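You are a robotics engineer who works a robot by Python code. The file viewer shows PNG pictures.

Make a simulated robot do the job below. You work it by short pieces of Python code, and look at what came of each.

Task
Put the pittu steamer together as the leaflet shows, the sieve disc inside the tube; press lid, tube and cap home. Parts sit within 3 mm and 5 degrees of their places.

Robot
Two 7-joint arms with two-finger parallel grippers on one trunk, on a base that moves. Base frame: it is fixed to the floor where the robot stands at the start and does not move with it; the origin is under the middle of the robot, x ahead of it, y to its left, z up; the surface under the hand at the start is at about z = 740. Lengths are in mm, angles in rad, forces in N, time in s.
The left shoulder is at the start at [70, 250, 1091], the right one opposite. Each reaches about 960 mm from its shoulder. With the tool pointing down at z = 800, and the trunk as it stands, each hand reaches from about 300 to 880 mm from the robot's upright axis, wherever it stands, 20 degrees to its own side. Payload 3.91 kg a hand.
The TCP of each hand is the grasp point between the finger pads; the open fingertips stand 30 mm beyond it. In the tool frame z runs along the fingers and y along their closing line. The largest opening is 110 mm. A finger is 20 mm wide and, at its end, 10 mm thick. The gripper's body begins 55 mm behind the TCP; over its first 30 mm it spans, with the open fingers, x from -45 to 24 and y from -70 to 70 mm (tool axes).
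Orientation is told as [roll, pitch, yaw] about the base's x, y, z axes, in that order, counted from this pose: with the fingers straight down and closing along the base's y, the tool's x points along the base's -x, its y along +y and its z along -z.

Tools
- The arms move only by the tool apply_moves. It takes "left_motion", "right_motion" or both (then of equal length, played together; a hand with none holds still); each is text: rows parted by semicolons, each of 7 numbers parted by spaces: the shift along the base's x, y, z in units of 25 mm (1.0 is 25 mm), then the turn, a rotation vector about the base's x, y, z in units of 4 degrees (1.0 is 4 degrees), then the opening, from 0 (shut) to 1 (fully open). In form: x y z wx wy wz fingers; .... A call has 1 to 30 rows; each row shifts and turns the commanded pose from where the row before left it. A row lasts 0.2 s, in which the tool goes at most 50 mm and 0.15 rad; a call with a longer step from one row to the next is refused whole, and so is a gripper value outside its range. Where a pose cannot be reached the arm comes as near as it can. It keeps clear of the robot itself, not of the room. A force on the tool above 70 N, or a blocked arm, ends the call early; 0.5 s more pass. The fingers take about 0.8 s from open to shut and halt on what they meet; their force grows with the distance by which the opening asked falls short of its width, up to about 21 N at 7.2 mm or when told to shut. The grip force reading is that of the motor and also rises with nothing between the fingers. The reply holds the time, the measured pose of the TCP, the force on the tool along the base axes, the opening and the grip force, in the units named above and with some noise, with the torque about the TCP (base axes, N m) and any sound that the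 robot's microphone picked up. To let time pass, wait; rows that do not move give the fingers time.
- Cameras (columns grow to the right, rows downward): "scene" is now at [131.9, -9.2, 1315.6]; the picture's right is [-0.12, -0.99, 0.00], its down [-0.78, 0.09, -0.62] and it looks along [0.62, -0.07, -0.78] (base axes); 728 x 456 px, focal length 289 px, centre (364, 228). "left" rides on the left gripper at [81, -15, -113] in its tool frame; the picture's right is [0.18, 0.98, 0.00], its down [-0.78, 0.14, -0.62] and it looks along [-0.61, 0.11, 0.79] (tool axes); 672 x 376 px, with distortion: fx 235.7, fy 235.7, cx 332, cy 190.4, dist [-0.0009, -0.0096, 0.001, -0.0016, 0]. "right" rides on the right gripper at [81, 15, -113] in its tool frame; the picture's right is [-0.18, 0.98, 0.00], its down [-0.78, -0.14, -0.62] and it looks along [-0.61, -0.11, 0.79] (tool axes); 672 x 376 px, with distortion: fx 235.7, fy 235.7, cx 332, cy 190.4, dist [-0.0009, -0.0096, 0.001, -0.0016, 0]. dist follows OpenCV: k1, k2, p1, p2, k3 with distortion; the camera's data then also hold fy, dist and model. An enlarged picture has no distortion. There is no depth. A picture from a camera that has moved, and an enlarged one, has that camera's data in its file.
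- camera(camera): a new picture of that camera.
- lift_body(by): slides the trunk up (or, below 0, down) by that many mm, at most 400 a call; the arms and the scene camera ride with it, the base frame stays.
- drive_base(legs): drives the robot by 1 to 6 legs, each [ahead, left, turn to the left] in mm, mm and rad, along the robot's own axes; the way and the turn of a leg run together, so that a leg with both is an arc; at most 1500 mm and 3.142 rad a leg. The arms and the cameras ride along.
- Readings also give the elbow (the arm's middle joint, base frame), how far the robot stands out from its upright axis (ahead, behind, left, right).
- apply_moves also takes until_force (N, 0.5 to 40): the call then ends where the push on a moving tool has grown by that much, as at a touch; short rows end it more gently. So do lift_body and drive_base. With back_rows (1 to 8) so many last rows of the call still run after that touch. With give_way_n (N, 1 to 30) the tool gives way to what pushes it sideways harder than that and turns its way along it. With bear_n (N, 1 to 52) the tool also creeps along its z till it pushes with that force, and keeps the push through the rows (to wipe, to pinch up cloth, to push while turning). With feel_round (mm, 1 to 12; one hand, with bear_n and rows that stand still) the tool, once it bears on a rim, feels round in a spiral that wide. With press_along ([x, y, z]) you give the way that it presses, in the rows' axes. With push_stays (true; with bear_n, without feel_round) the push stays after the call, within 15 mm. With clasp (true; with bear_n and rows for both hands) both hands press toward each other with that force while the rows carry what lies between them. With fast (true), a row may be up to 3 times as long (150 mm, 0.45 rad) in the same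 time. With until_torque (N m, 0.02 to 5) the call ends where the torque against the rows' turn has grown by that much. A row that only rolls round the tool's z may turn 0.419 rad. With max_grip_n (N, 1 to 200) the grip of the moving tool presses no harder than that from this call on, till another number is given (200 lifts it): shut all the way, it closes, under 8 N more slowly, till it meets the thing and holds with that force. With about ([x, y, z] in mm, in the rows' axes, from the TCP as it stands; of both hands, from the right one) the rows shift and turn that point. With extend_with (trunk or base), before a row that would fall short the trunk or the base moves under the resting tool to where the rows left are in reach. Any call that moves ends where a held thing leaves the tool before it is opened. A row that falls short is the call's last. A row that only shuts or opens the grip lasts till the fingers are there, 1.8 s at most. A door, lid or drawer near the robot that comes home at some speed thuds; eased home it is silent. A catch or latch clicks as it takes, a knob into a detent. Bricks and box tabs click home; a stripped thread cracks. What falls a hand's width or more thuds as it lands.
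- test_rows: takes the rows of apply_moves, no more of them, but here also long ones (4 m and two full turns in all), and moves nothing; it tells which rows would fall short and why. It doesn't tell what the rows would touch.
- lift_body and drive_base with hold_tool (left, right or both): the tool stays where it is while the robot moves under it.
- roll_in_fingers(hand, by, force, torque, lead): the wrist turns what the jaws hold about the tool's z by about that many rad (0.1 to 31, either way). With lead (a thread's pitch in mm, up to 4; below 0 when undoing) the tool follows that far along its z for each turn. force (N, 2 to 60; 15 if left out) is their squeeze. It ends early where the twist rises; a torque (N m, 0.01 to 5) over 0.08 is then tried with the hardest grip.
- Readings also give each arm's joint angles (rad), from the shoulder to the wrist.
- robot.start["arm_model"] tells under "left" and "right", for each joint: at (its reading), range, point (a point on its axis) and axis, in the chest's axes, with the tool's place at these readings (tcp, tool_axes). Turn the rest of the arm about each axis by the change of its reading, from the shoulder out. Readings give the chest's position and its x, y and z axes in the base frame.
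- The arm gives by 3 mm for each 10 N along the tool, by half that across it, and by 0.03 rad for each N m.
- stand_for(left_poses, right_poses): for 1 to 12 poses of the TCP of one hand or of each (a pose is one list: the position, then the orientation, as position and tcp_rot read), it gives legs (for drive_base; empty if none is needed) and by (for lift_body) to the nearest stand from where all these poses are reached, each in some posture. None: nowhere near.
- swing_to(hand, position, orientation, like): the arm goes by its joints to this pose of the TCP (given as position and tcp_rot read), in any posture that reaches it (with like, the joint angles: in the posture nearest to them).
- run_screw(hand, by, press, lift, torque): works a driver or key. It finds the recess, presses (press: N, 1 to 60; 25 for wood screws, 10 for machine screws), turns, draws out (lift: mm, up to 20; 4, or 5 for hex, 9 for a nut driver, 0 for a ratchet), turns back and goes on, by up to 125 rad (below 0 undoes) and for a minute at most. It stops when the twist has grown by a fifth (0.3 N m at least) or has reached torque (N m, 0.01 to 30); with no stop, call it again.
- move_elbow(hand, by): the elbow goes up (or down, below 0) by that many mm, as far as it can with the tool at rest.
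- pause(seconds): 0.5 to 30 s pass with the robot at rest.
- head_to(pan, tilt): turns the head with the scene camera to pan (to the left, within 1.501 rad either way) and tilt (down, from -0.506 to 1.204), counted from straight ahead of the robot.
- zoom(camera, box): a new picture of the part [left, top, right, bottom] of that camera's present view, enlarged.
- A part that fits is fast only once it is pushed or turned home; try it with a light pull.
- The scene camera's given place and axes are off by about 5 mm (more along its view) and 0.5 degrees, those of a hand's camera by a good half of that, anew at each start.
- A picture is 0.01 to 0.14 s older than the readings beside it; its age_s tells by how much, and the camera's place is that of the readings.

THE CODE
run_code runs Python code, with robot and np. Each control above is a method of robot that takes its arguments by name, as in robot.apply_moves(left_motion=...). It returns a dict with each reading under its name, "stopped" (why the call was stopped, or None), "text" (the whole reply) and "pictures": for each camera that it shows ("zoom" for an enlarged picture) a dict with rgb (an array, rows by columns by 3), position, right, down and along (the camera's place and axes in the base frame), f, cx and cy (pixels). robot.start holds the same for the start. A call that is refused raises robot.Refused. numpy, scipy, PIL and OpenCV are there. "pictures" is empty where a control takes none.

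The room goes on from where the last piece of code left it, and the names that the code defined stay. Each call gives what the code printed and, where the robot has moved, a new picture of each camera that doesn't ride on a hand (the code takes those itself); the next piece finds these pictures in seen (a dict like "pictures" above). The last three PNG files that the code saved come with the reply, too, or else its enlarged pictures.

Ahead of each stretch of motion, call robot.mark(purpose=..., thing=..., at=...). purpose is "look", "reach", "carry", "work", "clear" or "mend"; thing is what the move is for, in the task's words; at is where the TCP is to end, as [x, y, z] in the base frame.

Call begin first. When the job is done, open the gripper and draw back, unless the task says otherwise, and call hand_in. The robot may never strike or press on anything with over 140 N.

Request:
begin()

```text
The code runs in /workdir/runs/start0.
time_s: 0.0
left_position: [510.4, 220.1, 1102.0]
left_tcp_rot: [0.001, 0.002, -0.001]
left_wrist_force: [0.6, 0.3, -0.2]
left_wrist_torque: [0.0, 0.02, 0.01]
left_opening: 110.2
left_gripper_force: 0.0
left_joint angles: [1.676, 0.787, -1.15, 1.901, 1.817, -2.009, 1.183]
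left_elbow: [363.3, 518.0, 1129.6]
right_position: [462.5, -191.7, 1025.3]
right_tcp_rot: [0.001, 0.002, 0.0]
right_wrist_force: [-0.2, -0.6, -1.2]
right_wrist_torque: [-0.02, -0.02, -0.04]
right_opening: 109.9
right_gripper_force: 0.1
right_joint angles: [1.412, 0.764, -1.016, 2.122, -1.433, 2.009, -1.784]
right_elbow: [367.8, -515.1, 1053.6]
trunk travel left (down, up): [-526.0, 414.0]
robot x, y, heading: [-4.1, -2.0, 0.001]
stands out: [563.0, 290.0, 602.0, 596.0]
chest position: [2.9, -0.1, 1092.9]
chest axes: [[1.0, 0.0, -0.0036], [0.0, 1.0, 0.0], [0.0036, 0.0, 1.0]]
head pan, tilt: [-0.119, 0.899]
at 0 s; pictures: scene
```

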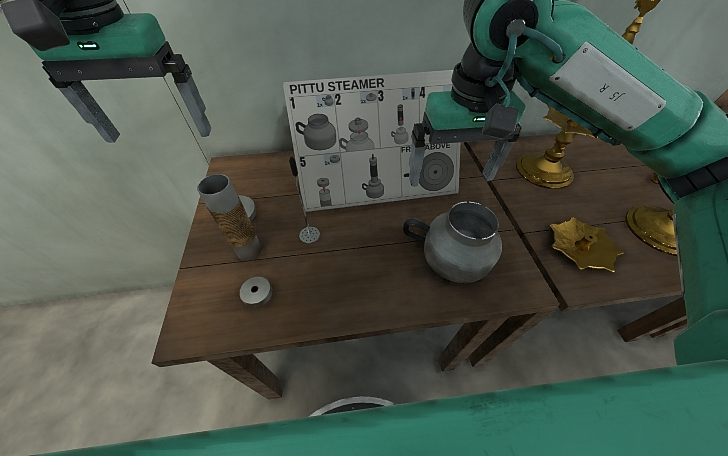

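```python
from PIL import Image
def sv(r,name,key=None):
    p=r['pictures']; k=key or list(p)[0]
    Image.fromarray(p[k]['rgb']).save(name); return p[k]
print(robot.start.keys())
z1=sv(robot.zoom(camera='scene',box=[275,60,475,220]),'a.png')
z2=sv(robot.zoom(camera='scene',box=[180,160,340,320]),'b.png')
z3=sv(robot.zoom(camera='scene',box=[390,180,520,300]),'c.png')
print({k:v for k,v in z1.items() if k!='rgb'}, z1['rgb'].shape)
print({k:v for k,v in robot.start['pictures']['scene'].items() if k!='rgb'})
```

```text
dict_keys(['stopped', 'text', 'time_s', 'left_position', 'left_tcp_rot', 'left_wrist_force', 'left_wrist_torque', 'left_opening', 'left_gripper_force', 'left_joint angles', 'left_elbow', 'right_position', 'right_tcp_rot', 'right_wrist_force', 'right_wrist_torque', 'right_opening', 'right_gripper_force', 'right_joint angles', 'right_elbow', 'trunk travel left (down, up)', 'robot x, y, heading', 'stands out', 'chest position', 'chest axes', 'head pan, tilt', 'pictures', 'arm_model'])
{'position': array([ 131.9,   -9.2, 1315.6]), 'right': array([-1.192e-01, -9.929e-01,  5.000e-04]), 'down': array([-0.7792,  0.0933, -0.6198]), 'along': array([ 0.6153, -0.0742, -0.7848]), 'f': 824.3, 'cx': 332.6, 'cy': 478.8, 'age_s': 0.038} (456, 728, 3)
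{'position': array([ 131.9,   -9.2, 1315.6]), 'right': array([-1.192e-01, -9.929e-01,  5.000e-04]), 'down': array([-0.7792,  0.0933, -0.6198]), 'along': array([ 0.6153, -0.0742, -0.7848]), 'f': 289.2, 'cx': 364.0, 'cy': 228.0, 'age_s': 0.038}
at 0 s; pictures: a.png, b.png, c.png
```

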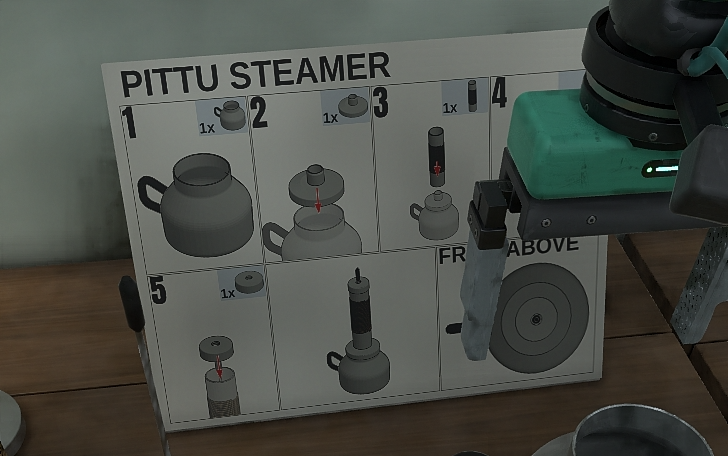

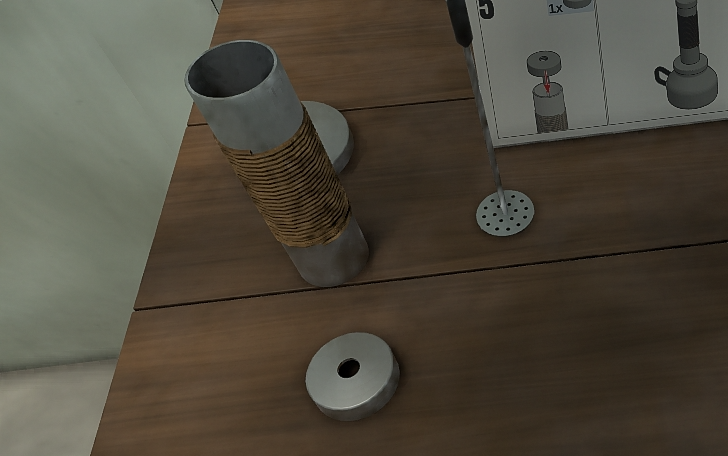

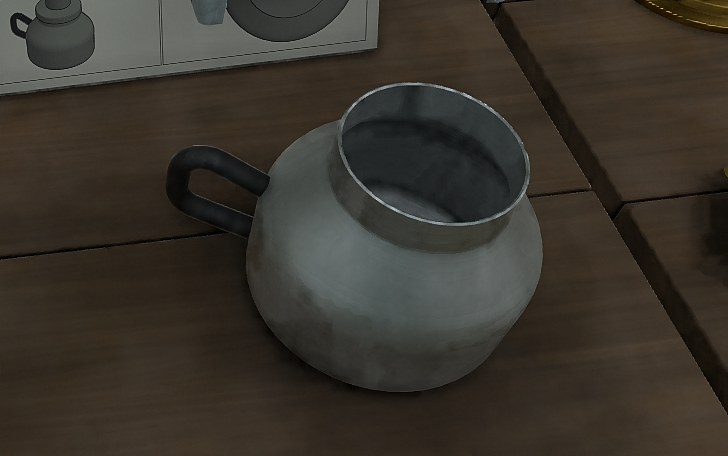

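```python
L0=sv(robot.camera(camera='left'),'a.png')
R0=sv(robot.camera(camera='right'),'b.png')
for p in (L0,R0): print({k:v for k,v in p.items() if k!='rgb'})
z=sv(robot.zoom(camera='scene',box=[285,140,405,215]),'c.png')
print(robot.start['arm_model'])
```

```text
{'position': array([ 429.7,  204.2, 1216.9]), 'right': array([-1.773e-01,  9.842e-01,  7.000e-04]), 'down': array([0.776 , 0.1394, 0.6152]), 'along': array([ 0.6053,  0.1096, -0.7884]), 'f': 235.7, 'cx': 332.0, 'cy': 190.4, 'fy': 235.7, 'dist': array([-0.0009, -0.0096,  0.001 , -0.0016,  0.    ]), 'model': 'radial', 'age_s': 0.051}
{'position': array([ 380.9, -177.7, 1136.4]), 'right': array([ 1.772e-01,  9.842e-01, -2.000e-04]), 'down': array([ 0.7757, -0.1395,  0.6156]), 'along': array([ 0.6058, -0.1092, -0.7881]), 'f': 235.7, 'cx': 332.0, 'cy': 190.4, 'fy': 235.7, 'dist': array([-0.0009, -0.0096,  0.001 , -0.0016,  0.    ]), 'model': 'radial', 'age_s': 0.029}
{'left': {'at': [1.67517, 0.78784, -1.15, 1.90049, 1.81706, -2.00835, 1.18333], 'range': [[-1.15192, 2.96706], [-0.40143, 2.56563], [-2.56563, 2.56563], [0.03491, 2.51327], [-2.86234, 2.86234], [-2.00713, 2.00713], [-3.00197, 3.00197]], 'point': [[66.1, 174.4, -2.5], [66.1, 250.0, -2.4], [150.2, 335.0, 6.7], [358.6, 520.6, 37.5], [416.0, 430.5, 92.4], [501.4, 219.5, 199.5], [501.8, 219.5, 144.5]], 'axis': [[0.0, -1.0, 0.0], [-0.1078, 0.0, 0.9942], [-0.7013, -0.7088, -0.0761], [0.3863, -0.2881, -0.8762], [-0.3398, 0.8387, -0.4256], [-0.9258, -0.378, -0.0057], [-0.0061, -0.0001, 1.0]], 'slides': [False, False, False, False, False, False, False], 'tcp': [502.6, 219.6, 9.5], 'tool_axes': [[-1.0, 0.0, -0.0061], [0.0, 1.0, 0.0001], [0.0061, 0.0001, -1.0]]}, 'right': {'at': [1.41232, 0.76376, -1.01543, 2.12302, -1.43239, 2.00835, -1.78408], 'range': [[-1.15192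, 2.96706], [-0.40143, 2.56563], [-2.56563, 2.56563], [0.03491, 2.51327], [-2.86234, 2.86234], [-2.00713, 2.00713], [-3.00197, 3.00197]], 'point': [[66.1, -174.4, -2.5], [66.1, -250.0, -2.5], [151.7, -333.1, -15.8], [364.8, -514.5, -38.4], [406.3, -415.0, 14.5], [453.9, -192.2, 121.4], [454.2, -192.2, 66.4]], 'axis': [[0.0, -1.0, 0.0], [-0.1542, 0.0, -0.988], [0.7136, -0.6917, -0.1114], [-0.2293, -0.3808, 0.8958], [0.1892, 0.8853, 0.4248], [-0.9773, 0.2118, -0.0061], [0.0062, 0.0, -1.0]], 'slides': [False, False, False, False, False, False, False], 'tcp': [455.0, -192.2, -68.6], 'tool_axes': [[-1.0, 0.0001, -0.0062], [0.0001, 1.0, 0.0], [0.0062, 0.0, -1.0]]}}
at 0 s; pictures: a.png, b.png, c.png
```

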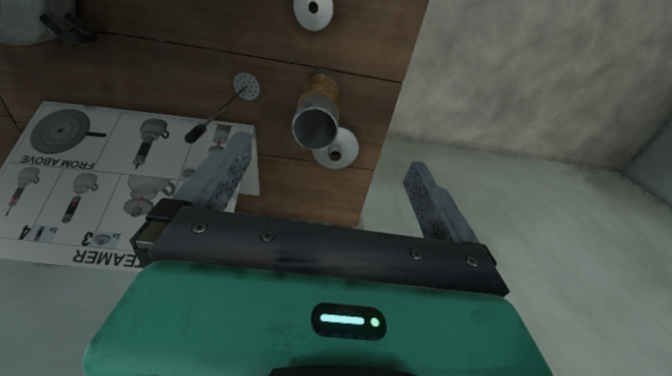

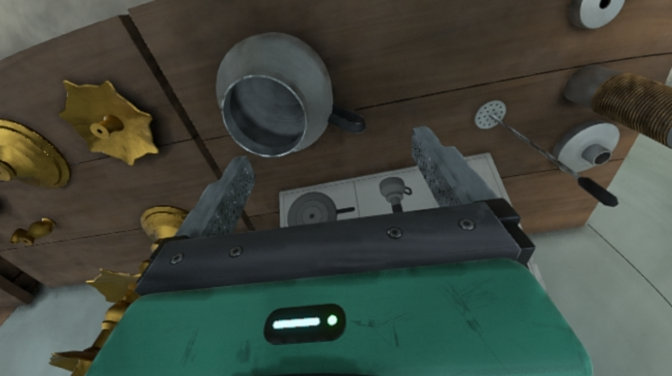

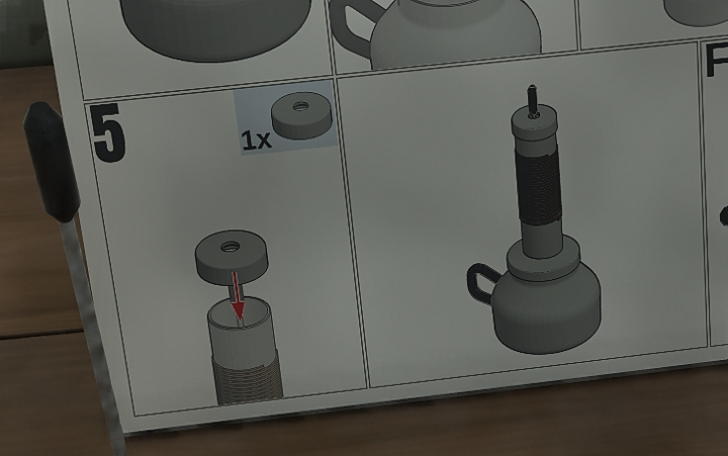

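```python
def zoom(cam,box,name,flip=False):
    r=robot.zoom(camera=cam,box=box); p=r['pictures']['zoom']
    im=p['rgb']
    Image.fromarray(im[::-1,::-1] if flip else im).save(name); return p
zl1=zoom('left',[0,100,180,280],'a.png',True)
zl2=zoom('left',[260,60,400,180],'b.png')
zr1=zoom('right',[460,60,672,220],'c.png')
print({k:v for k,v in zl2.items() if k!='rgb'}, zl2['rgb'].shape)
```

```text
{'position': array([ 429.7,  204.2, 1216.9]), 'right': array([-1.773e-01,  9.842e-01,  7.000e-04]), 'down': array([0.776 , 0.1394, 0.6152]), 'along': array([ 0.6053,  0.1096, -0.7884]), 'f': 738.0, 'cx': 341.6, 'cy': 410.0, 'age_s': 0.051} (378, 672, 3)
at 0 s; pictures: a.png, b.png, c.png
```

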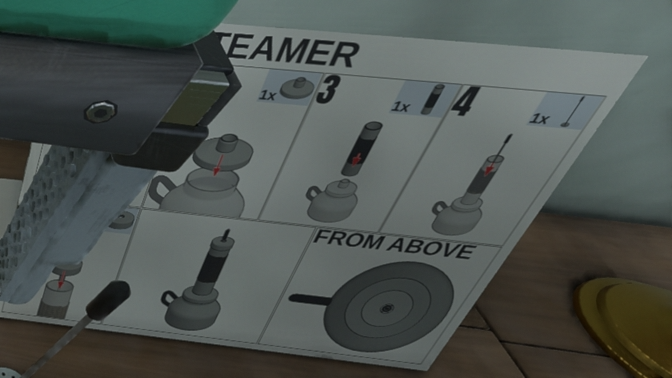

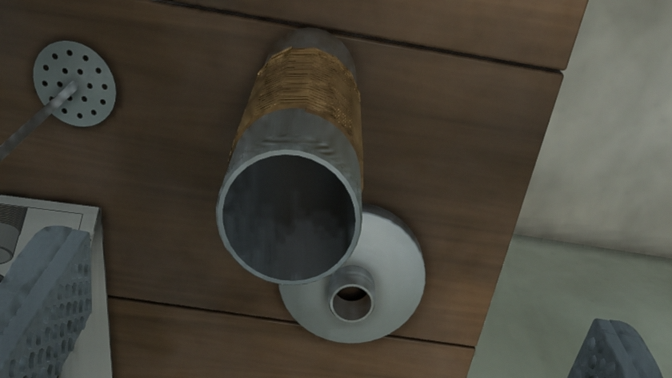

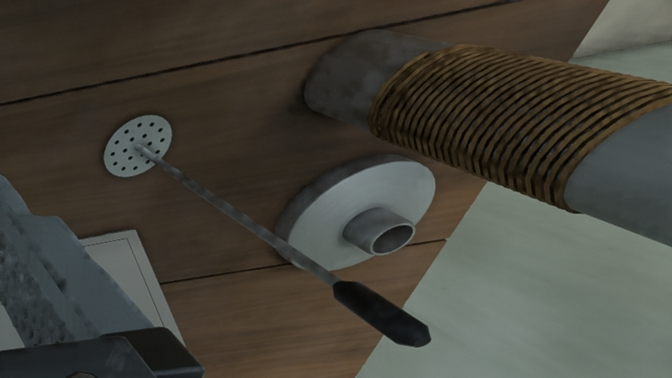

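```python
import cv2
from scipy.optimize import least_squares
def proj(p,X):
    X=np.atleast_2d(np.array(X,float))-p['position']
    x=X@p['right'];y=X@p['down'];z=X@p['along']
    u=x/z;v=y/z
    if 'dist' in p:
        k1,k2,p1,p2,k3=p['dist'];r2=u*u+v*v;c=1+k1*r2+k2*r2*r2+k3*r2**3
        u,v=u*c+2*p1*u*v+p2*(r2+2*u*u),v*c+p1*(r2+2*v*v)+2*p2*u*v
    return np.stack([p['f']*u+p['cx'],p.get('fy',p['f'])*v+p['cy']],1)
def ray(p,u,v):
    x=(u-p['cx'])/p['f'];y=(v-p['cy'])/p.get('fy',p['f'])
    if 'dist' in p:
        K=np.array([[p['f'],0,p['cx']],[0,p['fy'],p['cy']],[0,0,1.]])
        x,y=cv2.undistortPoints(np.array([[[u,v]]],float),K,np.array(p['dist']))[0,0]
    d=x*p['right']+y*p['down']+p['along'];return d/np.linalg.norm(d)
def onz(p,u,v,z):
    d=ray(p,u,v);return p['position']+d*(z-p['position'][2])/d[2]
def tri(obs):
    A=np.zeros((3,3));b=np.zeros(3)
    for p,u,v in obs:
        d=ray(p,u,v);M=np.eye(3)-np.outer(d,d);A+=M;b+=M@p['position']
    X=np.linalg.solve(A,b)
    return X.round(1),[round(float(np.linalg.norm(np.cross(X-p['position'],ray(p,u,v)))),1) for p,u,v in obs]
print('disc',tri([(z2,505,213),(zl2,75,83),(zr1,138,146)]))
print('handle top',tri([(z,42,106),(zr1,422,337)]))
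print('handle bot',tri([(z,66,220),(zr1,338,287)]))
print('nozzle top',tri([(zl2,351,303),(zr1,392,238)]))
print('tube top',tri([(z2,231,69),(zl2,289,217)]))
print('cap',tri([(z2,348,368),(L0,313,7),(R0,606,3)]))
print('pot top',tri([(z3,434,154),(R0,265,116)]))
zs_cap=zoom('scene',[225,265,285,315],'a.png')
zs_tube=zoom('scene',[185,165,275,270],'b.png')
zr_pot=zoom('right',[190,20,380,170],'c.png')
```

```text
disc (array([574.8,  68.5, 740.6]), [5.4, 2.5, 4.4])
handle top (array([579.6,  71.6, 969.5]), [5.2, 5.2])
handle bot (array([582.5,  73. , 923.9]), [3.0, 3.0])
nozzle top (array([668.8, 255.1, 782.8]), [3.2, 3.2])
tube top (array([537.9, 206.9, 964.9]), [2.6, 2.6])
cap (array([432. , 179.7, 759.1]), [6.3, 4.2, 3.7])
pot top (array([ 460.6, -263.4,  886.8]), [2.0, 2.0])
at 0 s; pictures: a.png, b.png, c.png
```

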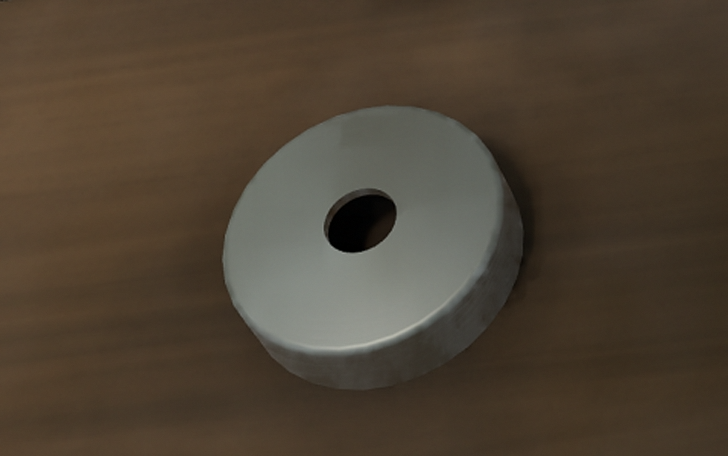

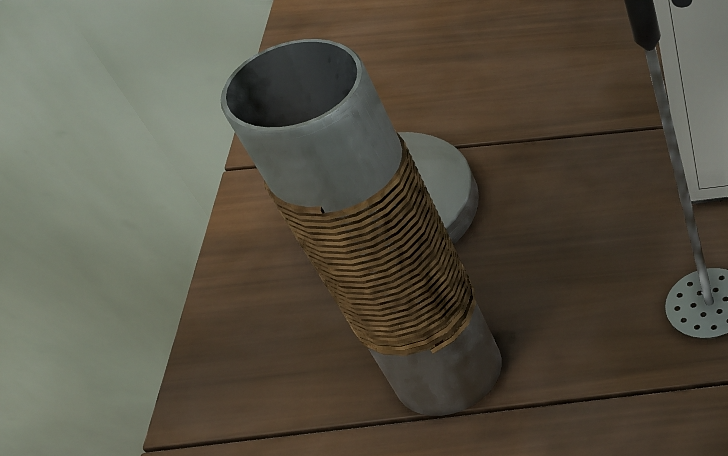

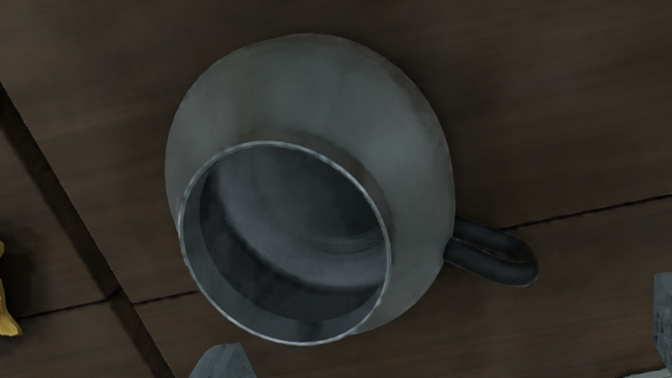

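```python
S0=robot.start['pictures']['scene']
def zat(cam,base,X,half,name=None):
    u,v=proj(base,X)[0]
    W,H=(728,456) if cam=='scene' else (672,376)
    hw=half*W/H
    l=min(max(u-hw,0),W-2*hw);t=min(max(v-half,0),H-2*half)
    p=robot.zoom(camera=cam,box=[float(l),float(t),float(l+2*hw),float(t+2*half)])['pictures']['zoom']
    p['cam']=cam
    if name: Image.fromarray(p['rgb']).save(name)
    return p
def gam(im,g=0.7): return (255*(im/255.)**g).astype(np.uint8)
def sheet(ims,name,cols=2):
    ims=[i['rgb'] if isinstance(i,dict) else i for i in ims]
    W,H=728,456
    rows=(len(ims)+cols-1)//cols
    o=np.zeros((rows*H,cols*W,3),np.uint8)
    for k,i in enumerate(ims):
        o[k//cols*H:k//cols*H+i.shape[0],k%cols*W:k%cols*W+i.shape[1]]=gam(i)
    Image.fromarray(o).save(name)
V={}
V['s_pot']=zat('scene',S0,[461,-263,887],38)
V['r_pot']=zat('right',R0,[461,-263,887],50)
V['s_tube']=zat('scene',S0,[538,207,965],38)
V['l_tube']=zat('left',L0,[538,207,965],32)
V['s_disc']=zat('scene',S0,[575,69,741],38)
V['l_disc']=zat('left',L0,[575,69,741],32)
V['r_disc']=zat('right',R0,[575,69,741],32)
V['l_cap']=zat('left',L0,[432,180,759],32)
V['r_cap']=zat('right',R0,[432,180,759],32)
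V['l_lid']=zat('left',L0,[669,255,770],32)
V['r_lid']=zat('right',R0,[669,255,770],32)
V['s_cap']=zs_cap; zs_cap['cam']='scene'
V['r_handle']=zat('right',R0,[580,71,945],32)
sheet([V[k] for k in ['s_pot','r_pot','s_tube','l_tube']],'a.png')
sheet([V[k] for k in ['s_disc','l_disc','r_disc','r_handle']],'b.png')
sheet([V[k] for k in ['l_cap','r_cap','l_lid','r_lid']],'c.png')
for k,p in V.items(): print(k,p['position'],p['along'],p['f'])
```

```text
s_pot [ 131.9   -9.2 1315.6] [ 0.6153 -0.0742 -0.7848] 1735.3
r_pot [ 380.9 -177.7 1136.4] [ 0.6058 -0.1092 -0.7881] 883.2
s_tube [ 131.9   -9.2 1315.6] [ 0.6153 -0.0742 -0.7848] 1735.3
l_tube [ 429.7  204.2 1216.9] [ 0.6053  0.1096 -0.7884] 1383.7
s_disc [ 131.9   -9.2 1315.6] [ 0.6153 -0.0742 -0.7848] 1735.3
l_disc [ 429.7  204.2 1216.9] [ 0.6053  0.1096 -0.7884] 1374.3
r_disc [ 380.9 -177.7 1136.4] [ 0.6058 -0.1092 -0.7881] 1339.9
l_cap [ 429.7  204.2 1216.9] [ 0.6053  0.1096 -0.7884] 1363.4
r_cap [ 380.9 -177.7 1136.4] [ 0.6058 -0.1092 -0.7881] 976.7
l_lid [ 429.7  204.2 1216.9] [ 0.6053  0.1096 -0.7884] 1382.4
r_lid [ 380.9 -177.7 1136.4] [ 0.6058 -0.1092 -0.7881] 1213.2
s_cap [ 131.9   -9.2 1315.6] [ 0.6153 -0.0742 -0.7848] 2637.6
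r_handle [ 380.9 -177.7 1136.4] [ 0.6058 -0.1092 -0.7881] 1226.8
at 0 s; pictures: a.png, b.png, c.png
```

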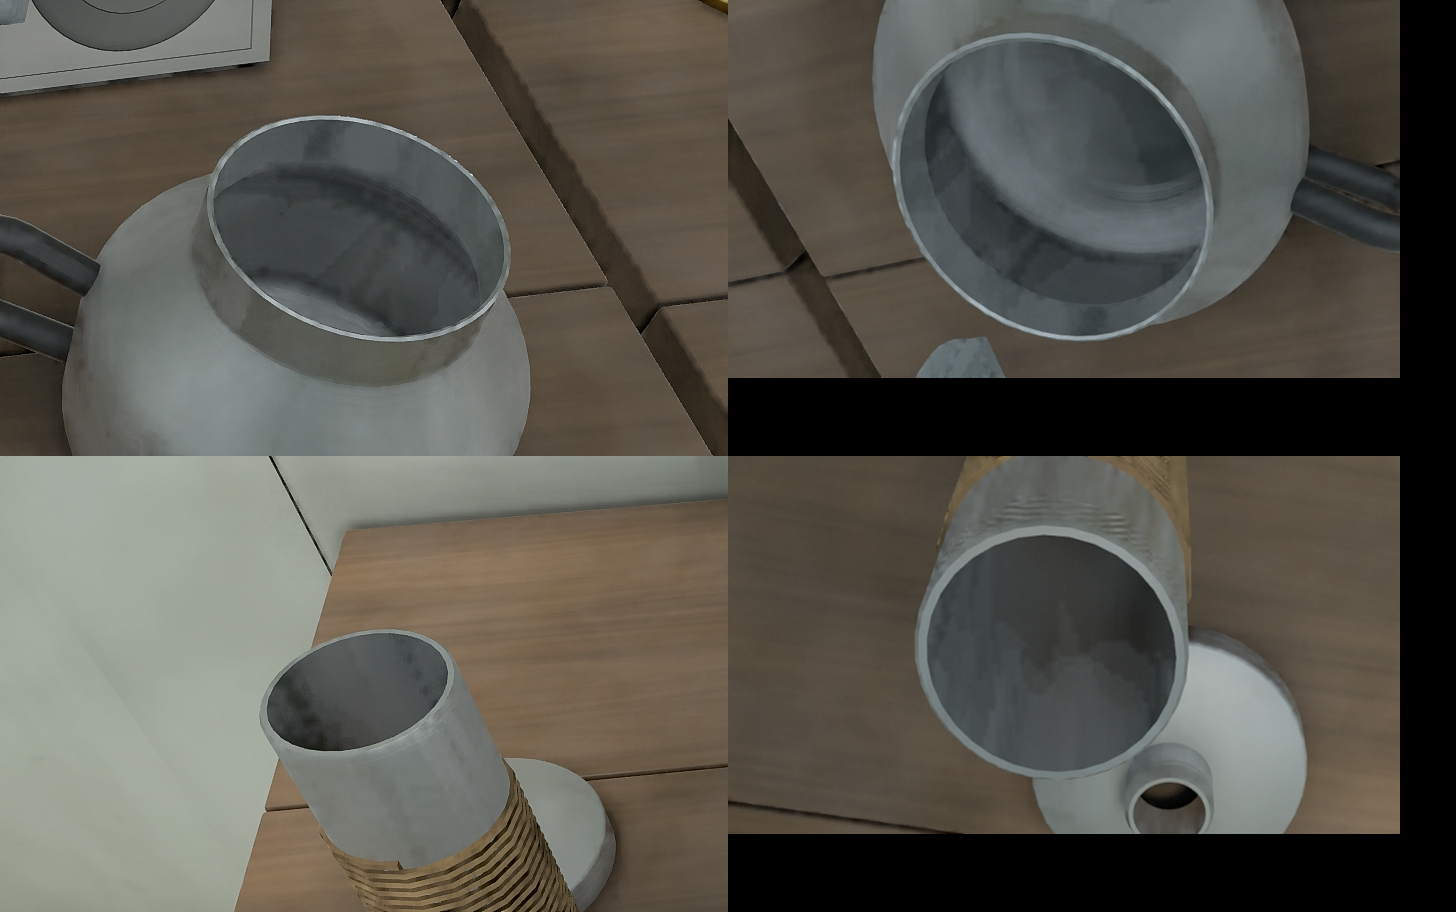

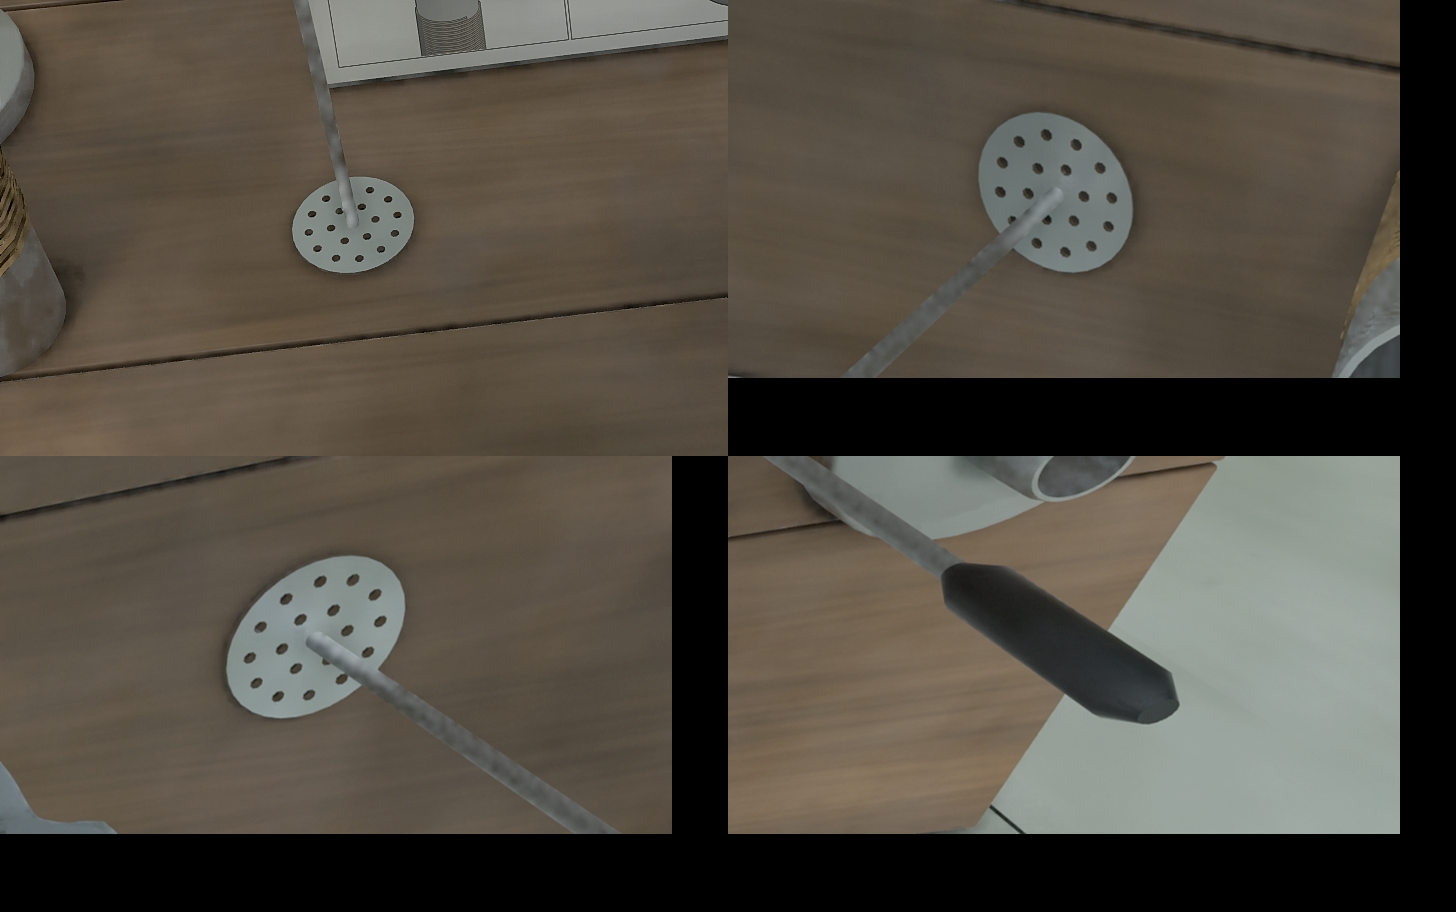

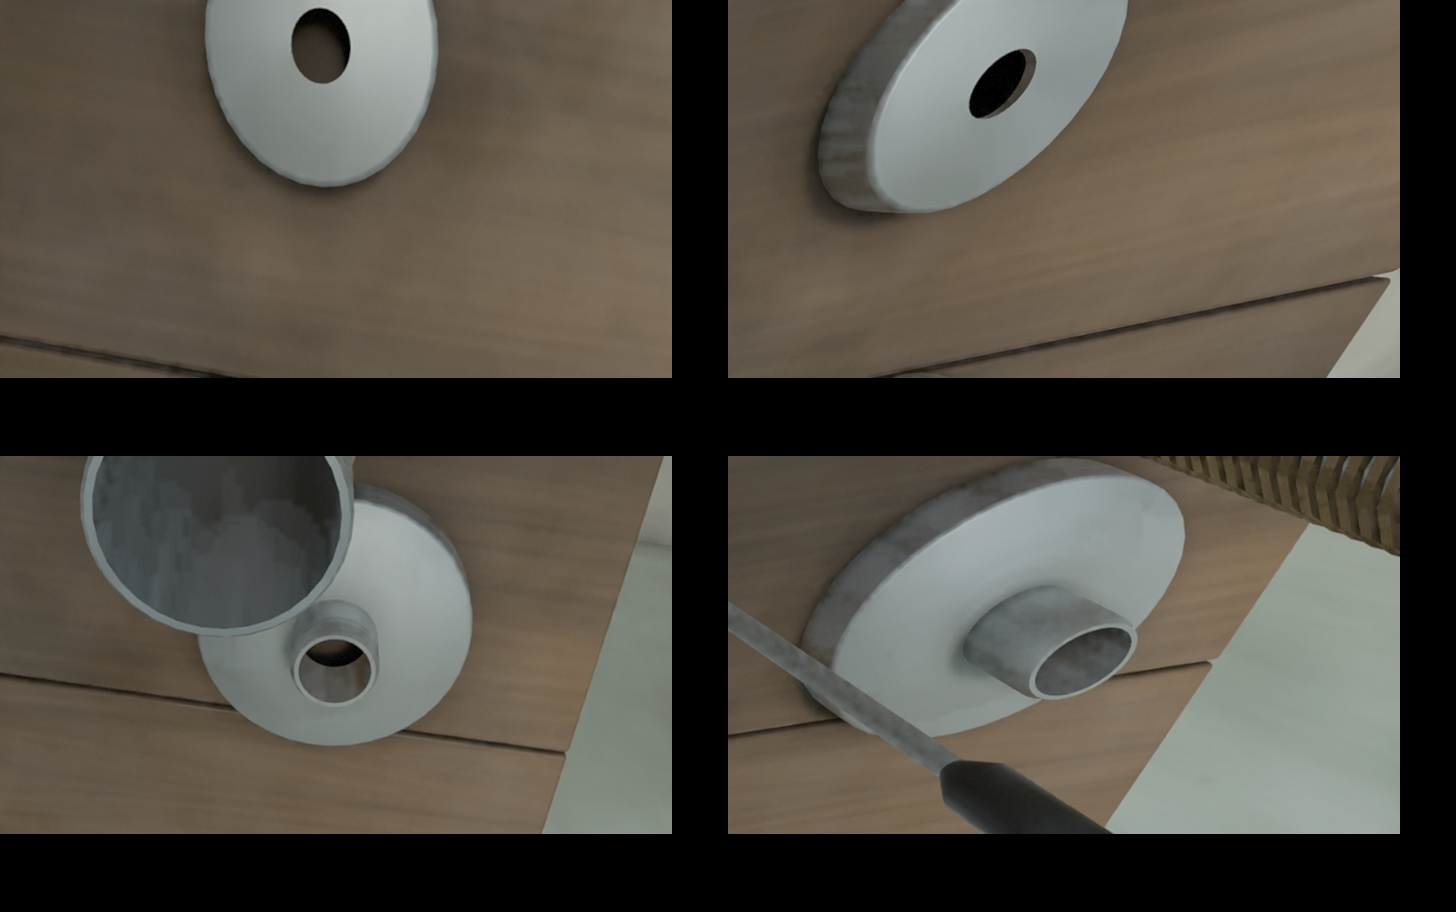

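```python
from scipy.spatial.transform import Rotation as Rot
from scipy.ndimage import map_coordinates, gaussian_filter
def circ3(c,r,th): return np.array(c)+r*np.stack([np.cos(th),np.sin(th),0*th],1)
def fitc(P):
    A=np.c_[2*P[:,:2],np.ones(len(P))];s=np.linalg.lstsq(A,(P[:,:2]**2).sum(1),rcond=None)[0]
    return s[:2],np.sqrt(s[2]+s[0]**2+s[1]**2)
def snap(p,pts,z,pol,win=3,full=True,n=60):
    # pol +1: brighter outside ; -1: darker outside ; 0 any ; 2 ridge
    P=np.array([onz(p,u,v,z) for u,v in pts]);c,r=fitc(P)
    g=gaussian_filter(p['rgb'].astype(float).mean(2),0.8)
    if full: th=np.linspace(0,2*np.pi,n,endpoint=False)
    else:
        a=np.unwrap(np.arctan2(P[:,1]-c[1],P[:,0]-c[0]));th=np.linspace(a[0],a[-1],n)
    for it in range(2):
        q=proj(p,circ3([*c,z],r,th));q2=proj(p,circ3([*c,z],r,th+1e-3));qo=proj(p,circ3([*c,z],r+.1,th))
        t=q2-q;nn=np.stack([t[:,1],-t[:,0]],1);nn/=np.linalg.norm(nn,axis=1)[:,None];nn*=np.sign((nn*(qo-q)).sum(1))[:,None]
        w=win if it==0 else min(win,2)
        s=np.arange(-w,w+.01,.1);out=[]
        for a,b in zip(q,nn):
            if not(4<a[0]<g.shape[1]-4 and 4<a[1]<g.shape[0]-4): continue
            f=lambda d:map_coordinates(g,[(a[1]+(s+d)*b[1]),(a[0]+(s+d)*b[0])],order=1)
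            d=f(0) if pol==2 else f(.7)-f(-.7)
            d=np.abs(d) if pol==0 else (d if pol==2 else d*pol)
            k=d.argmax()
            if 0<k<len(s)-1 and d[k]>1.5: out.append(a+s[k]*b)
        out=np.array(out)
        for j in range(3):
            P=np.array([onz(p,u,v,z) for u,v in out]);c,r=fitc(P)
            e=np.linalg.norm(P[:,:2]-c,axis=1)-r
            out=out[np.abs(e)<max(2.2*e.std(),0.08)]
    return out,c,r,e.std()
OBS=[];PTS=[];C0={};X0={}
def addc(name,p,pts,z,pol,off=(0,0),**k):
    pts=np.array(pts,float)-off
    o,c,r,e=snap(p,pts,z,pol,**k)
    OBS.append((name,p,o));C0.setdefault(name,[c[0],c[1],z,r])
    print(name,p['cam'],len(o),c.round(1),round(r,2),round(e,2))
def addp(name,p,u,v): PTS.append((name,p,np.array([u,v],float)))
addc('pot',V['s_pot'],[(330,118),(210,200),(280,303),(400,338),(507,250),(440,155)],887,2)
addc('pot',V['r_pot'],[(1020,35),(897,165),(950,280),(1090,338),(1211,210),(1140,78)],887,2,off=(728,0))
addc('tube_in',V['s_tube'],[(385,632),(267,710),(325,751),(410,727),(447,675),(310,655)],965,1,off=(0,456))
addc('tube_in',V['l_tube'],[(1050,535),(927,645),(1050,771),(1176,660),(1140,570)],965,1,off=(728,456))
addc('disc',V['s_disc'],[(360,177),(292,230),(345,272),(414,218),(400,250)],742,-1)
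addc('disc',V['l_disc'],[(1040,112),(979,178),(1070,272),(1133,205),(1100,137)],742,-1,off=(728,0))
addc('disc',V['r_disc'],[(350,556),(227,672),(280,718),(405,603),(270,590)],742,-1,off=(0,456))
addc('caphole',V['s_cap'],[(370,188),(323,228),(350,252),(397,212),(385,238)],760,1)
addc('caphole',V['l_cap'],[(320,8),(291,45),(322,83),(350,45),(342,72)],760,1)
addc('caphole',V['r_cap'],[(1022,49),(969,104),(982,119),(1036,63),(1015,99),(990,68)],760,1,off=(728,0))
addc('noz_in',V['l_lid'],[(335,639),(299,670),(335,703),(371,672),(360,648)],783,1,off=(0,456))
addc('noz_in',V['r_lid'],[(1110,628),(1036,680),(1055,694),(1131,642),(1100,680),(1065,643)],783,1,off=(728,456))
addc('lidtop',V['l_lid'],[(200,655),(240,714),(335,745),(425,711),(471,625)],757,-1,off=(0,456),full=False)
addc('lidtop',V['r_lid'],[(1145,620),(1184,535),(1165,492),(1100,476),(1000,503),(900,575),(840,650)],757,-1,off=(728,456),full=False)
addc('tube_out',V['l_lid'],[(82,520),(115,592),(190,632)],965,-1,off=(0,456),full=False,n=20)
for p in (z,z1,z2,z3,zs_tube): p['cam']='scene'
for p in (zl1,zl2,L0): p['cam']='left'
for p in (zr1,zr_pot,R0): p['cam']='right'
addp('seam1',V['r_cap'],1389-728,278);addp('seam1',zl2,563,72);addp('seam1',z2,135,311)
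addp('seam2',V['l_lid'],566,753-456);addp('seam2',V['r_lid'],1212-728,661-456);addp('seam2',V['s_tube'],266,810-456)
addp('seam3',V['s_pot'],606,286);addp('seam3',V['r_pot'],826-728,279)
addp('seam4',V['s_pot'],661,306);addp('seam4',V['r_pot'],789-728,272)
addp('hbot',V['r_handle'],948-728,574-456);addp('hbot',zs_tube,650,48)
CAMS=['scene','left','right']
CORR={c:np.zeros(6) for c in CAMS}
def cor(p,x=None):
    x=CORR[p['cam']] if x is None else x
    B=np.stack([p['right'],p['down'],p['along']],1)
    B2=B@Rot.from_rotvec(np.radians(x[3:])).as_matrix()
    q=dict(p);q['position']=p['position']+B@x[:3];q['right'],q['down'],q['along']=B2.T
    return q
def rays(p,uv):
    if 'dist' in p: return np.array([ray(p,*a) for a in uv])
    return ((uv[:,0]-p['cx'])/p['f'])[:,None]*p['right']+((uv[:,1]-p['cy'])/p['f'])[:,None]*p['down']+p['along']
def cres(q,uv,c):
    d=rays(q,uv);P=q['position']+d*((c[2]-q['position'][2])/d[:,2])[:,None]
    e=P[:,:2]-c[:2];rr=np.linalg.norm(e,axis=1);n=np.c_[e/rr[:,None],np.zeros(len(e))]
    t=np.c_[-n[:,1],n[:,0],n[:,2]];m=np.cross(d,t);m/=np.linalg.norm(m,axis=1)[:,None]
    return (rr-c[3])*np.abs((m*n).sum(1))/np.linalg.norm(P-q['position'],axis=1)*1000  # mrad
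def pk(p): return (p['cam'],)+tuple(np.round(p['position'],0))
POSE={}
def full(p):
    return cor(p,CORR[p['cam']]+POSE.get(pk(p),0))
def BA(extra=None,show=True):
    cn=list(dict.fromkeys(o[0] for o in OBS));pn=list(dict.fromkeys(o[0] for o in PTS))
    ks=list(dict.fromkeys(pk(o[1]) for o in OBS+PTS))
    for n in pn:
        if n not in X0: X0[n]=tri([(p,*uv) for m,p,uv in PTS if m==n])[0]
    x0=np.concatenate([CORR[c] for c in CAMS]+[POSE.get(k,np.zeros(6)) for k in ks]+[C0[n] for n in cn]+[X0[n] for n in pn])
    def un(x):
        i=18;co={c:x[6*j:6*j+6] for j,c in enumerate(CAMS)}
        po={k:x[i+6*j:i+6*j+6] for j,k in enumerate(ks)};i+=6*len(ks)
        C={n:x[i+4*j:i+4*j+4] for j,n in enumerate(cn)};i+=4*len(cn)
        X={n:x[i+3*j:i+3*j+3] for j,n in enumerate(pn)}
        return co,po,C,X
    def f(x):
        co,po,C,X=un(x);r=[]
        for n,p,uv in OBS: r.append(cres(cor(p,co[p['cam']]+po[pk(p)]),uv,C[n])/0.5*np.sqrt(6/len(uv)))
        for n,p,uv in PTS: r.append((proj(cor(p,co[p['cam']]+po[pk(p)]),X[n])[0]-uv)/2.5)
        r.append(co['scene']/[4,4,7,.4,.4,.4]);r.append(co['left']/[2,2,3.5,.25,.25,.25]);r.append(co['right']/[2,2,3.5,.25,.25,.25])
        for k in ks: r.append(po[k]/[.3,.3,.3,.06,.06,.06])
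        if extra: r.append(np.array(extra(C,X)))
        return np.concatenate(r)
    s=least_squares(f,x0,loss='soft_l1',f_scale=2,x_scale='jac')
    co,po,C,X=un(s.x);sd=un(np.sqrt(np.diag(np.linalg.pinv(s.jac.T@s.jac))))
    CORR.update(co);POSE.update(po);C0.update(C);X0.update(X)
    if show:
        print('cost',round(s.cost,1))
        for c in CAMS: print(c,co[c].round(2),sd[0][c].round(2))
        for n in cn: print(n,C[n].round(1),sd[2][n].round(1))
        for n in pn: print(n,X[n].round(1),sd[3][n].round(1))
def ex1(C,X):
    return [*(C['tube_in'][:3]-C['tube_out'][:3])/.1,*(C['noz_in'][:2]-C['lidtop'][:2])/.2,*(C['disc'][:2]-X['hbot'][:2])/.5,
            (X['seam1'][2]-X['seam2'][2])/1,(X['seam1'][2]-X['seam3'][2])/1,(C['disc'][2]-2.5-X['seam1'][2])/1.2,(C['disc'][2]-742)/4]
BA(ex1)
```

```text
pot scene 57 [ 463.4 -261.6] 46.55 0.26
pot right 54 [ 464.  -267.1] 44.79 0.18
tube_in scene 58 [535.6 208.3] 25.09 0.09
tube_in left 59 [541.3 205.1] 23.93 0.05
disc scene 55 [577.2  73.4] 24.97 0.06
disc left 55 [576.6  66.2] 24.52 0.05
disc right 55 [571.2  63. ] 24.51 0.05
caphole scene 57 [432.7 185.7] 8.1 0.04
caphole left 55 [434.5 176.4] 7.87 0.03
caphole right 57 [428.6 173. ] 7.86 0.05
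noz_in left 59 [672.4 255.2] 12.98 0.04
noz_in right 57 [665.8 254.4] 12.95 0.04
lidtop left 55 [669.4 254.8] 50.99 0.06
lidtop right 51 [661.3 249. ] 50.08 0.23
tube_out left 19 [540.3 205.4] 26.61 0.06
cost 19.5
scene [4.96 2.75 9.32 0.16 0.16 0.  ] [2.1  2.01 3.04 0.17 0.17 0.16]
left [ 0.52 -0.18 -2.42  0.01 -0.04 -0.14] [1.79 1.66 2.33 0.17 0.16 0.16]
right [ 0.8   1.05  0.   -0.22 -0.06  0.24] [1.82 1.62 2.31 0.14 0.15 0.16]
pot [ 469.8 -270.8  875.8   47. ] [2.3 2.4 2.8 0.4]
tube_in [546.8 205.  950.5  25.5] [2.2 1.9 2.2 0.2]
disc [576.1  64.8 741.2  24.7] [2.4 1.8 3.  0.2]
caphole [432.9 175.5 759.4   7.9] [2.1 2.  2.9 0.1]
noz_in [670.5 254.9 784.9  13. ] [2.8 2.4 2.9 0.1]
lidtop [670.4 255.  753.7  51.4] [2.8 2.5 3.1 0.4]
tube_out [546.7 204.9 950.4  27.5] [2.2 1.9 2.2 0.2]
seam1 [517.  356.4 737.6] [2.5 3.2 3.2]
seam2 [718.  361.6 737.3] [3.3 3.2 3.3]
seam3 [ 532.4 -444.6  737.5] [2.9 3.8 3.4]
seam4 [ 535.2 -480.   713.2] [4.4 6.  7.1]
hbot [576.4  64.5 928.7] [2.4 1.8 2.3]
at 0 s; pictures: none, as the robot has not moved
```

```python
S0['cam']='scene'
print('leaflet bl',onz(full(z2),495,147,739),'br',onz(full(z3),377,49,739))
print('leaflet "3"',tri([(full(z1),381,102),(full(zl1),671-327,377-88)]), 'R',tri([(full(z1),381,64),(full(zl1),671-345,377-52)]))
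from scipy.interpolate import PchipInterpolator
RD=np.diag([-1.,1,-1])
def Rof(rpy): return Rot.from_euler('xyz',rpy)
def Y(deg,tilt=0): return Rot.from_euler('z',deg,degrees=True)*Rot.from_euler('y',-tilt,degrees=True)
ST=dict(robot.start)
def pose(h): return np.array(ST[h+'_position']),Rof(ST[h+'_tcp_rot'])
def smooth(way,rad):
    way=[np.array(w,float) for w in way];P=[way[0]]
    for i in range(1,len(way)-1):
        a,b,c=way[i-1:i+2];la,lc=np.linalg.norm(b-a),np.linalg.norm(c-b)
        ra=min(rad,la*(0.95 if i==1 else .5));rc=min(rad,lc*(0.95 if i==len(way)-2 else .5))
        p0=b+(a-b)/la*ra;p2=b+(c-b)/lc*rc
        for t in np.linspace(0,1,20): P.append((1-t)**2*p0+2*t*(1-t)*b+t*t*p2)
    P.append(way[-1]);P=np.array(P)
    return P,np.r_[0,np.cumsum(np.linalg.norm(np.diff(P,axis=0),axis=1))]
def prof(n):
    v=np.minimum(np.minimum(np.arange(n)+.6,n-np.arange(n)-.5),3);return np.r_[0,np.cumsum(v)]/v.sum()
def plan(h,way,R1=None,op=None,n=None,step=40,rad=70,rot_span=(0,1),op0=None,start=None):
    p0,R0_=start or pose(h)
    P,s=smooth([p0]+list(way),rad)
    rv=np.zeros(3) if R1 is None else (R1*R0_.inv()).as_rotvec()
    def fr(u): return np.clip((u-rot_span[0])/(rot_span[1]-rot_span[0]),0,1)
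    if n is None:
        n=2
        while np.diff(prof(n)).max()*s[-1]>step or np.diff(fr(prof(n))).max()*np.linalg.norm(rv)>.14: n+=1
    u=prof(n);Q=np.stack([np.interp(u*s[-1],s,P[:,k]) for k in range(3)],1)
    o=np.full(n,op) if op0 is None else op0+(op-op0)*np.clip(np.arange(1,n+1)/min(n,4),0,1)
    return np.c_[np.diff(Q,axis=0)/25,np.outer(np.diff(fr(u)),np.degrees(rv)/4),o]
def txt(r): return '; '.join(' '.join('%.4f'%v for v in row) for row in r)
def rep(r,h='left'):
    ST.update({k:v for k,v in r.items()})
    print('t',r['time_s'],'stop',r['stopped'],'|',*[f"{k}={r.get(h+'_'+k)}" for k in ['position','tcp_rot','wrist_force','wrist_torque','opening','gripper_force']])
YAW=-60
rl=plan('left',[[668,255,1040],[670.5,255,850]],Y(YAW),.6,op0=1,rot_span=(0,.62),rad=90)
rr=plan('right',[[300,-440,1030]],Y(55,25),1,n=len(rl))
print(len(rl),np.abs(rr).max(0))
print(robot.test_rows(left_motion=txt(rl),right_motion=txt(rr))['text'])
def longrows(h,poses):
    p,R=pose(h);o=[]
    for q,Q in poses:
        o.append([*((np.array(q)-p)/25),*(np.degrees((Q*R.inv()).as_rotvec())/4),1]);p,R=np.array(q,float),Q
    return np.array(o)
seq=[[668,255,1040],[670,255,787],[670,255,1070],[470,-271,1000],[470,-271,905],[470,-271,1030],[547,205,1030],[547,205,935],[547,205,1000],[440,60,1120],[470,-271,1130],[470,-271,1075]]
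a=longrows('left',[(q,Y(YAW)) for q in seq]);b=longrows('right',[([300,-440,1030],Y(55,25))]*len(seq))
print(robot.test_rows(left_motion=txt(a),right_motion=txt(b))['text'])
print(robot.stand_for(left_poses=[[470,-271,1345,0,0,-1.047],[433,175,770,0,0,-1.047],[470,-271,1075,0,0,-1.047]])['text'])
```

```text
leaflet bl [654.86455214  73.89362454 739.        ] br [ 674.61842076 -345.99077106  739.        ]
leaflet "3" (array([ 793. , -136. ,  966.8]), [0.1, 0.1]) R (array([ 808.3, -137.3,  990.7]), [0.2, 0.2])
15 [0.53719008 0.82082645 0.01553719 0.24784674 0.478731   1.11728152
 1.        ]
right hand would fall short: row 11, 12, 13, 14, 15 (row 11: joint 7 at its end (1 is at the shoulder); short by 24.0 mm and 0.087 rad; another posture of the arm reaches the last pose; with extend_with the robot looks for a place from which the rows are in reach)
right hand would fall short: row 1, 2, 3, 4, 5, 6, 7, 8, 9, 10, 11, 12 (row 1: joint 7 at its end (1 is at the shoulder); short by 86.0 mm and 0.314 rad; another posture of the arm reaches the last pose; with extend_with the robot looks for a place from which the rows are in reach)
legs: [[75.0, -150.0, 0.0]]
by: 100.0
at 0 s; pictures: scene
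```

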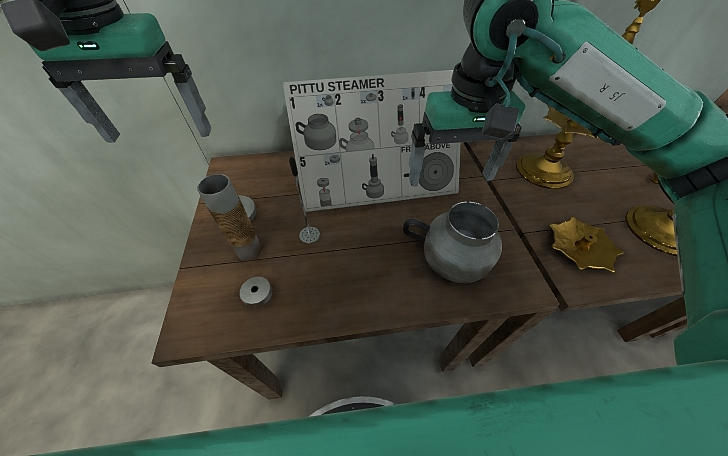

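```python
for q,yaw,t in [([330,-480,1030],30,25),([330,-480,1030],40,25),([380,-530,1030],40,25),([300,-440,1030],30,25),([280,-420,1030],35,25),([400,-540,1030],55,25)]:
    rr=plan('right',[q],Y(yaw,t),1,n=len(rl))
    print(q,yaw,t,robot.test_rows(left_motion=txt(rl),right_motion=txt(rr))['text'][:150])
for lift in [0,100,200,300]:
    seq=[[547,205,1050],[470,-271,1075-lift],[576,65,1060-lift],[576,65,965-lift],[576,65,1100-lift],[470,-271,1345-lift],[470,-271,1200-lift],[433,175,1000-lift],[433,175,770-lift]]
    a=longrows('left',[(q,Y(YAW)) for q in seq]);b=longrows('right',[([330,-480,1030],Y(30,25))]*len(seq))
    try: print(lift,robot.test_rows(left_motion=txt(a),right_motion=txt(b))['text'])
    except robot.Refused as e: print(e)
```

```text
[330, -480, 1030] 30 25 right hand would fall short: row 12, 13, 14, 15 (row 12: joint 7 at its end (1 is at the shoulder); short by 6.0 mm and 0.017 rad; another posture of 
[330, -480, 1030] 40 25 right hand would fall short: row 11, 12, 13, 14, 15 (row 11: joint 7 at its end (1 is at the shoulder); short by 7.0 mm and 0.017 rad; another posture
[380, -530, 1030] 40 25 right hand would fall short: row 11, 12, 13, 14, 15 (row 11: joint 7 at its end (1 is at the shoulder); short by 29.0 mm and 0.07 rad; another posture
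[300, -440, 1030] 30 25 right hand would fall short: row 15 (row 15: joint 6, 7 at its end (1 is at the shoulder); short by 6.0 mm and 0.017 rad; another posture of the arm r
[280, -420, 1030] 35 25 right hand would fall short: row 11 (row 11: joint 4 at its end (1 is at the shoulder); short by 26.0 mm and 0.07 rad; another posture of the arm reac
[400, -540, 1030] 55 25 right hand would fall short: row 9, 10, 11, 12, 13, 14, 15 (row 9: joint 7 at its end (1 is at the shoulder); short by 9.0 mm and 0.017 rad; another p
0 left hand would fall short: row 6, 7 (row 6: the arm would meet the robot's body; short by 84.0 mm and 0.0 rad; another posture of the arm reaches the last pose; with extend_with the robot looks for a place from which the rows are in reach)
right hand would fall short: row 1, 2, 3, 4, 5, 6, 7, 8, 9 (row 1: joint 7 at its end (1 is at the shoulder); short by 43.0 mm and 0.087 rad; another posture of the arm reaches the last pose; with extend_with the robot looks for a place from which the rows are in reach)
100 left hand would fall short: row 6, 7 (row 6: the arm would meet the robot's body; short by 37.0 mm and 0.0 rad; another posture of the arm reaches the last pose; with extend_with the robot looks for a place from which the rows are in reach)
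right hand would fall short: row 1, 2, 3, 4, 5, 6, 7, 8, 9 (row 1: joint 7 at its end (1 is at the shoulder); short by 43.0 mm and 0.087 rad; another posture of the arm reaches the last pose; with extend_with the robot looks for a place from which the rows are in reach)
200 left hand would fall short: row 6 (row 6: the arm would meet the robot's body; short by 3.0 mm and 0.0 rad; another posture of the arm reaches the last pose; with extend_with the robot looks for a place from which the rows are in reach)
right hand would fall short: row 1, 2, 3, 4, 5, 6, 7, 8, 9 (row 1: joint 7 at its end (1 is at the shoulder); short by 43.0 mm and 0.087 rad; another posture of the arm reaches the last pose; with extend_with the robot looks for a place from which the rows are in reach)
300 right hand would fall short: row 1, 2, 3, 4, 5, 6, 7, 8, 9 (row 1: joint 7 at its end (1 is at the shoulder); short by 43.0 mm and 0.087 rad; another posture of the arm reaches the last pose; with extend_with the robot looks for a place from which the rows are in reach)
at 0 s; pictures: scene
```

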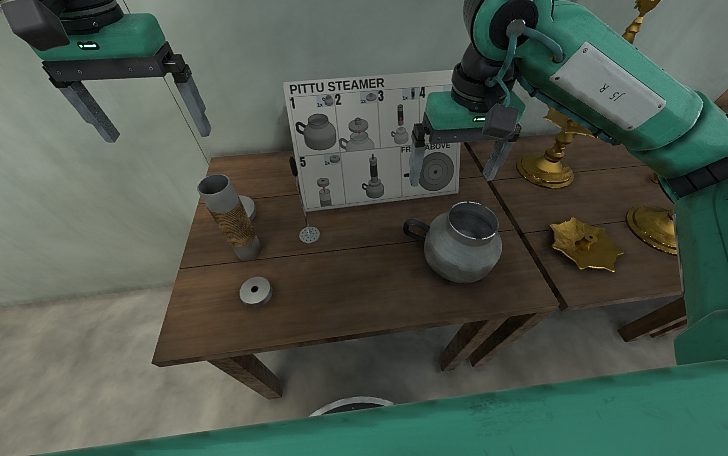

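```python
MOUNT={'right':([81,15,-113],[-0.177,0.984,0],[-0.776,-0.14,-0.615],[-0.606,-0.109,0.788]),'left':([81,-15,-113],[0.177,0.984,0],[-0.776,0.14,-0.615],[-0.606,0.109,0.788])}
def vcam(h,q,R):
    M=R.as_matrix()@RD;m=MOUNT[h]
    return dict(position=np.array(q)+M@m[0],right=M@m[1],down=M@m[2],along=M@m[3],f=235.7,cx=332,cy=190.4)
def YT(yaw,q,t):
    d=np.array([470,-271,0.])-[q[0],q[1],0];d/=np.linalg.norm(d)
    return Rot.from_rotvec(np.cross([0,0,-1],d)*np.radians(t))*Y(yaw)
for q,yaw,t in [([330,-470,1030],0,25),([330,-470,1030],10,25),([330,-470,1030],15,20),([330,-470,1000],15,30),([310,-450,1000],20,25),([310,-450,1000],15,30),([310,-450,1000],10,35)]:
    rr=plan('right',[q],YT(yaw,q,t),1,n=len(rl))
    print(q,yaw,t,proj(vcam('right',q,YT(yaw,q,t)),[[470,-271,zz] for zz in (780,876,930)]).round().tolist(),robot.test_rows(left_motion=txt(rl),right_motion=txt(rr))['text'][:150])
```

```text
[330, -470, 1030] 0 25 [[389.0, 98.0], [421.0, 126.0], [444.0, 146.0]] every row is in reach
[330, -470, 1030] 10 25 [[382.0, 107.0], [410.0, 139.0], [429.0, 162.0]] every row is in reach
[330, -470, 1030] 15 20 [[390.0, 123.0], [414.0, 157.0], [430.0, 180.0]] every row is in reach
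[330, -470, 1000] 15 30 [[375.0, 110.0], [403.0, 147.0], [422.0, 172.0]] every row is in reach
[310, -450, 1000] 20 25 [[374.0, 130.0], [394.0, 170.0], [408.0, 197.0]] every row is in reach
[310, -450, 1000] 15 30 [[369.0, 114.0], [393.0, 153.0], [410.0, 179.0]] every row is in reach
[310, -450, 1000] 10 35 [[361.0, 99.0], [390.0, 137.0], [409.0, 162.0]] every row is in reach
at 0 s; pictures: scene
```

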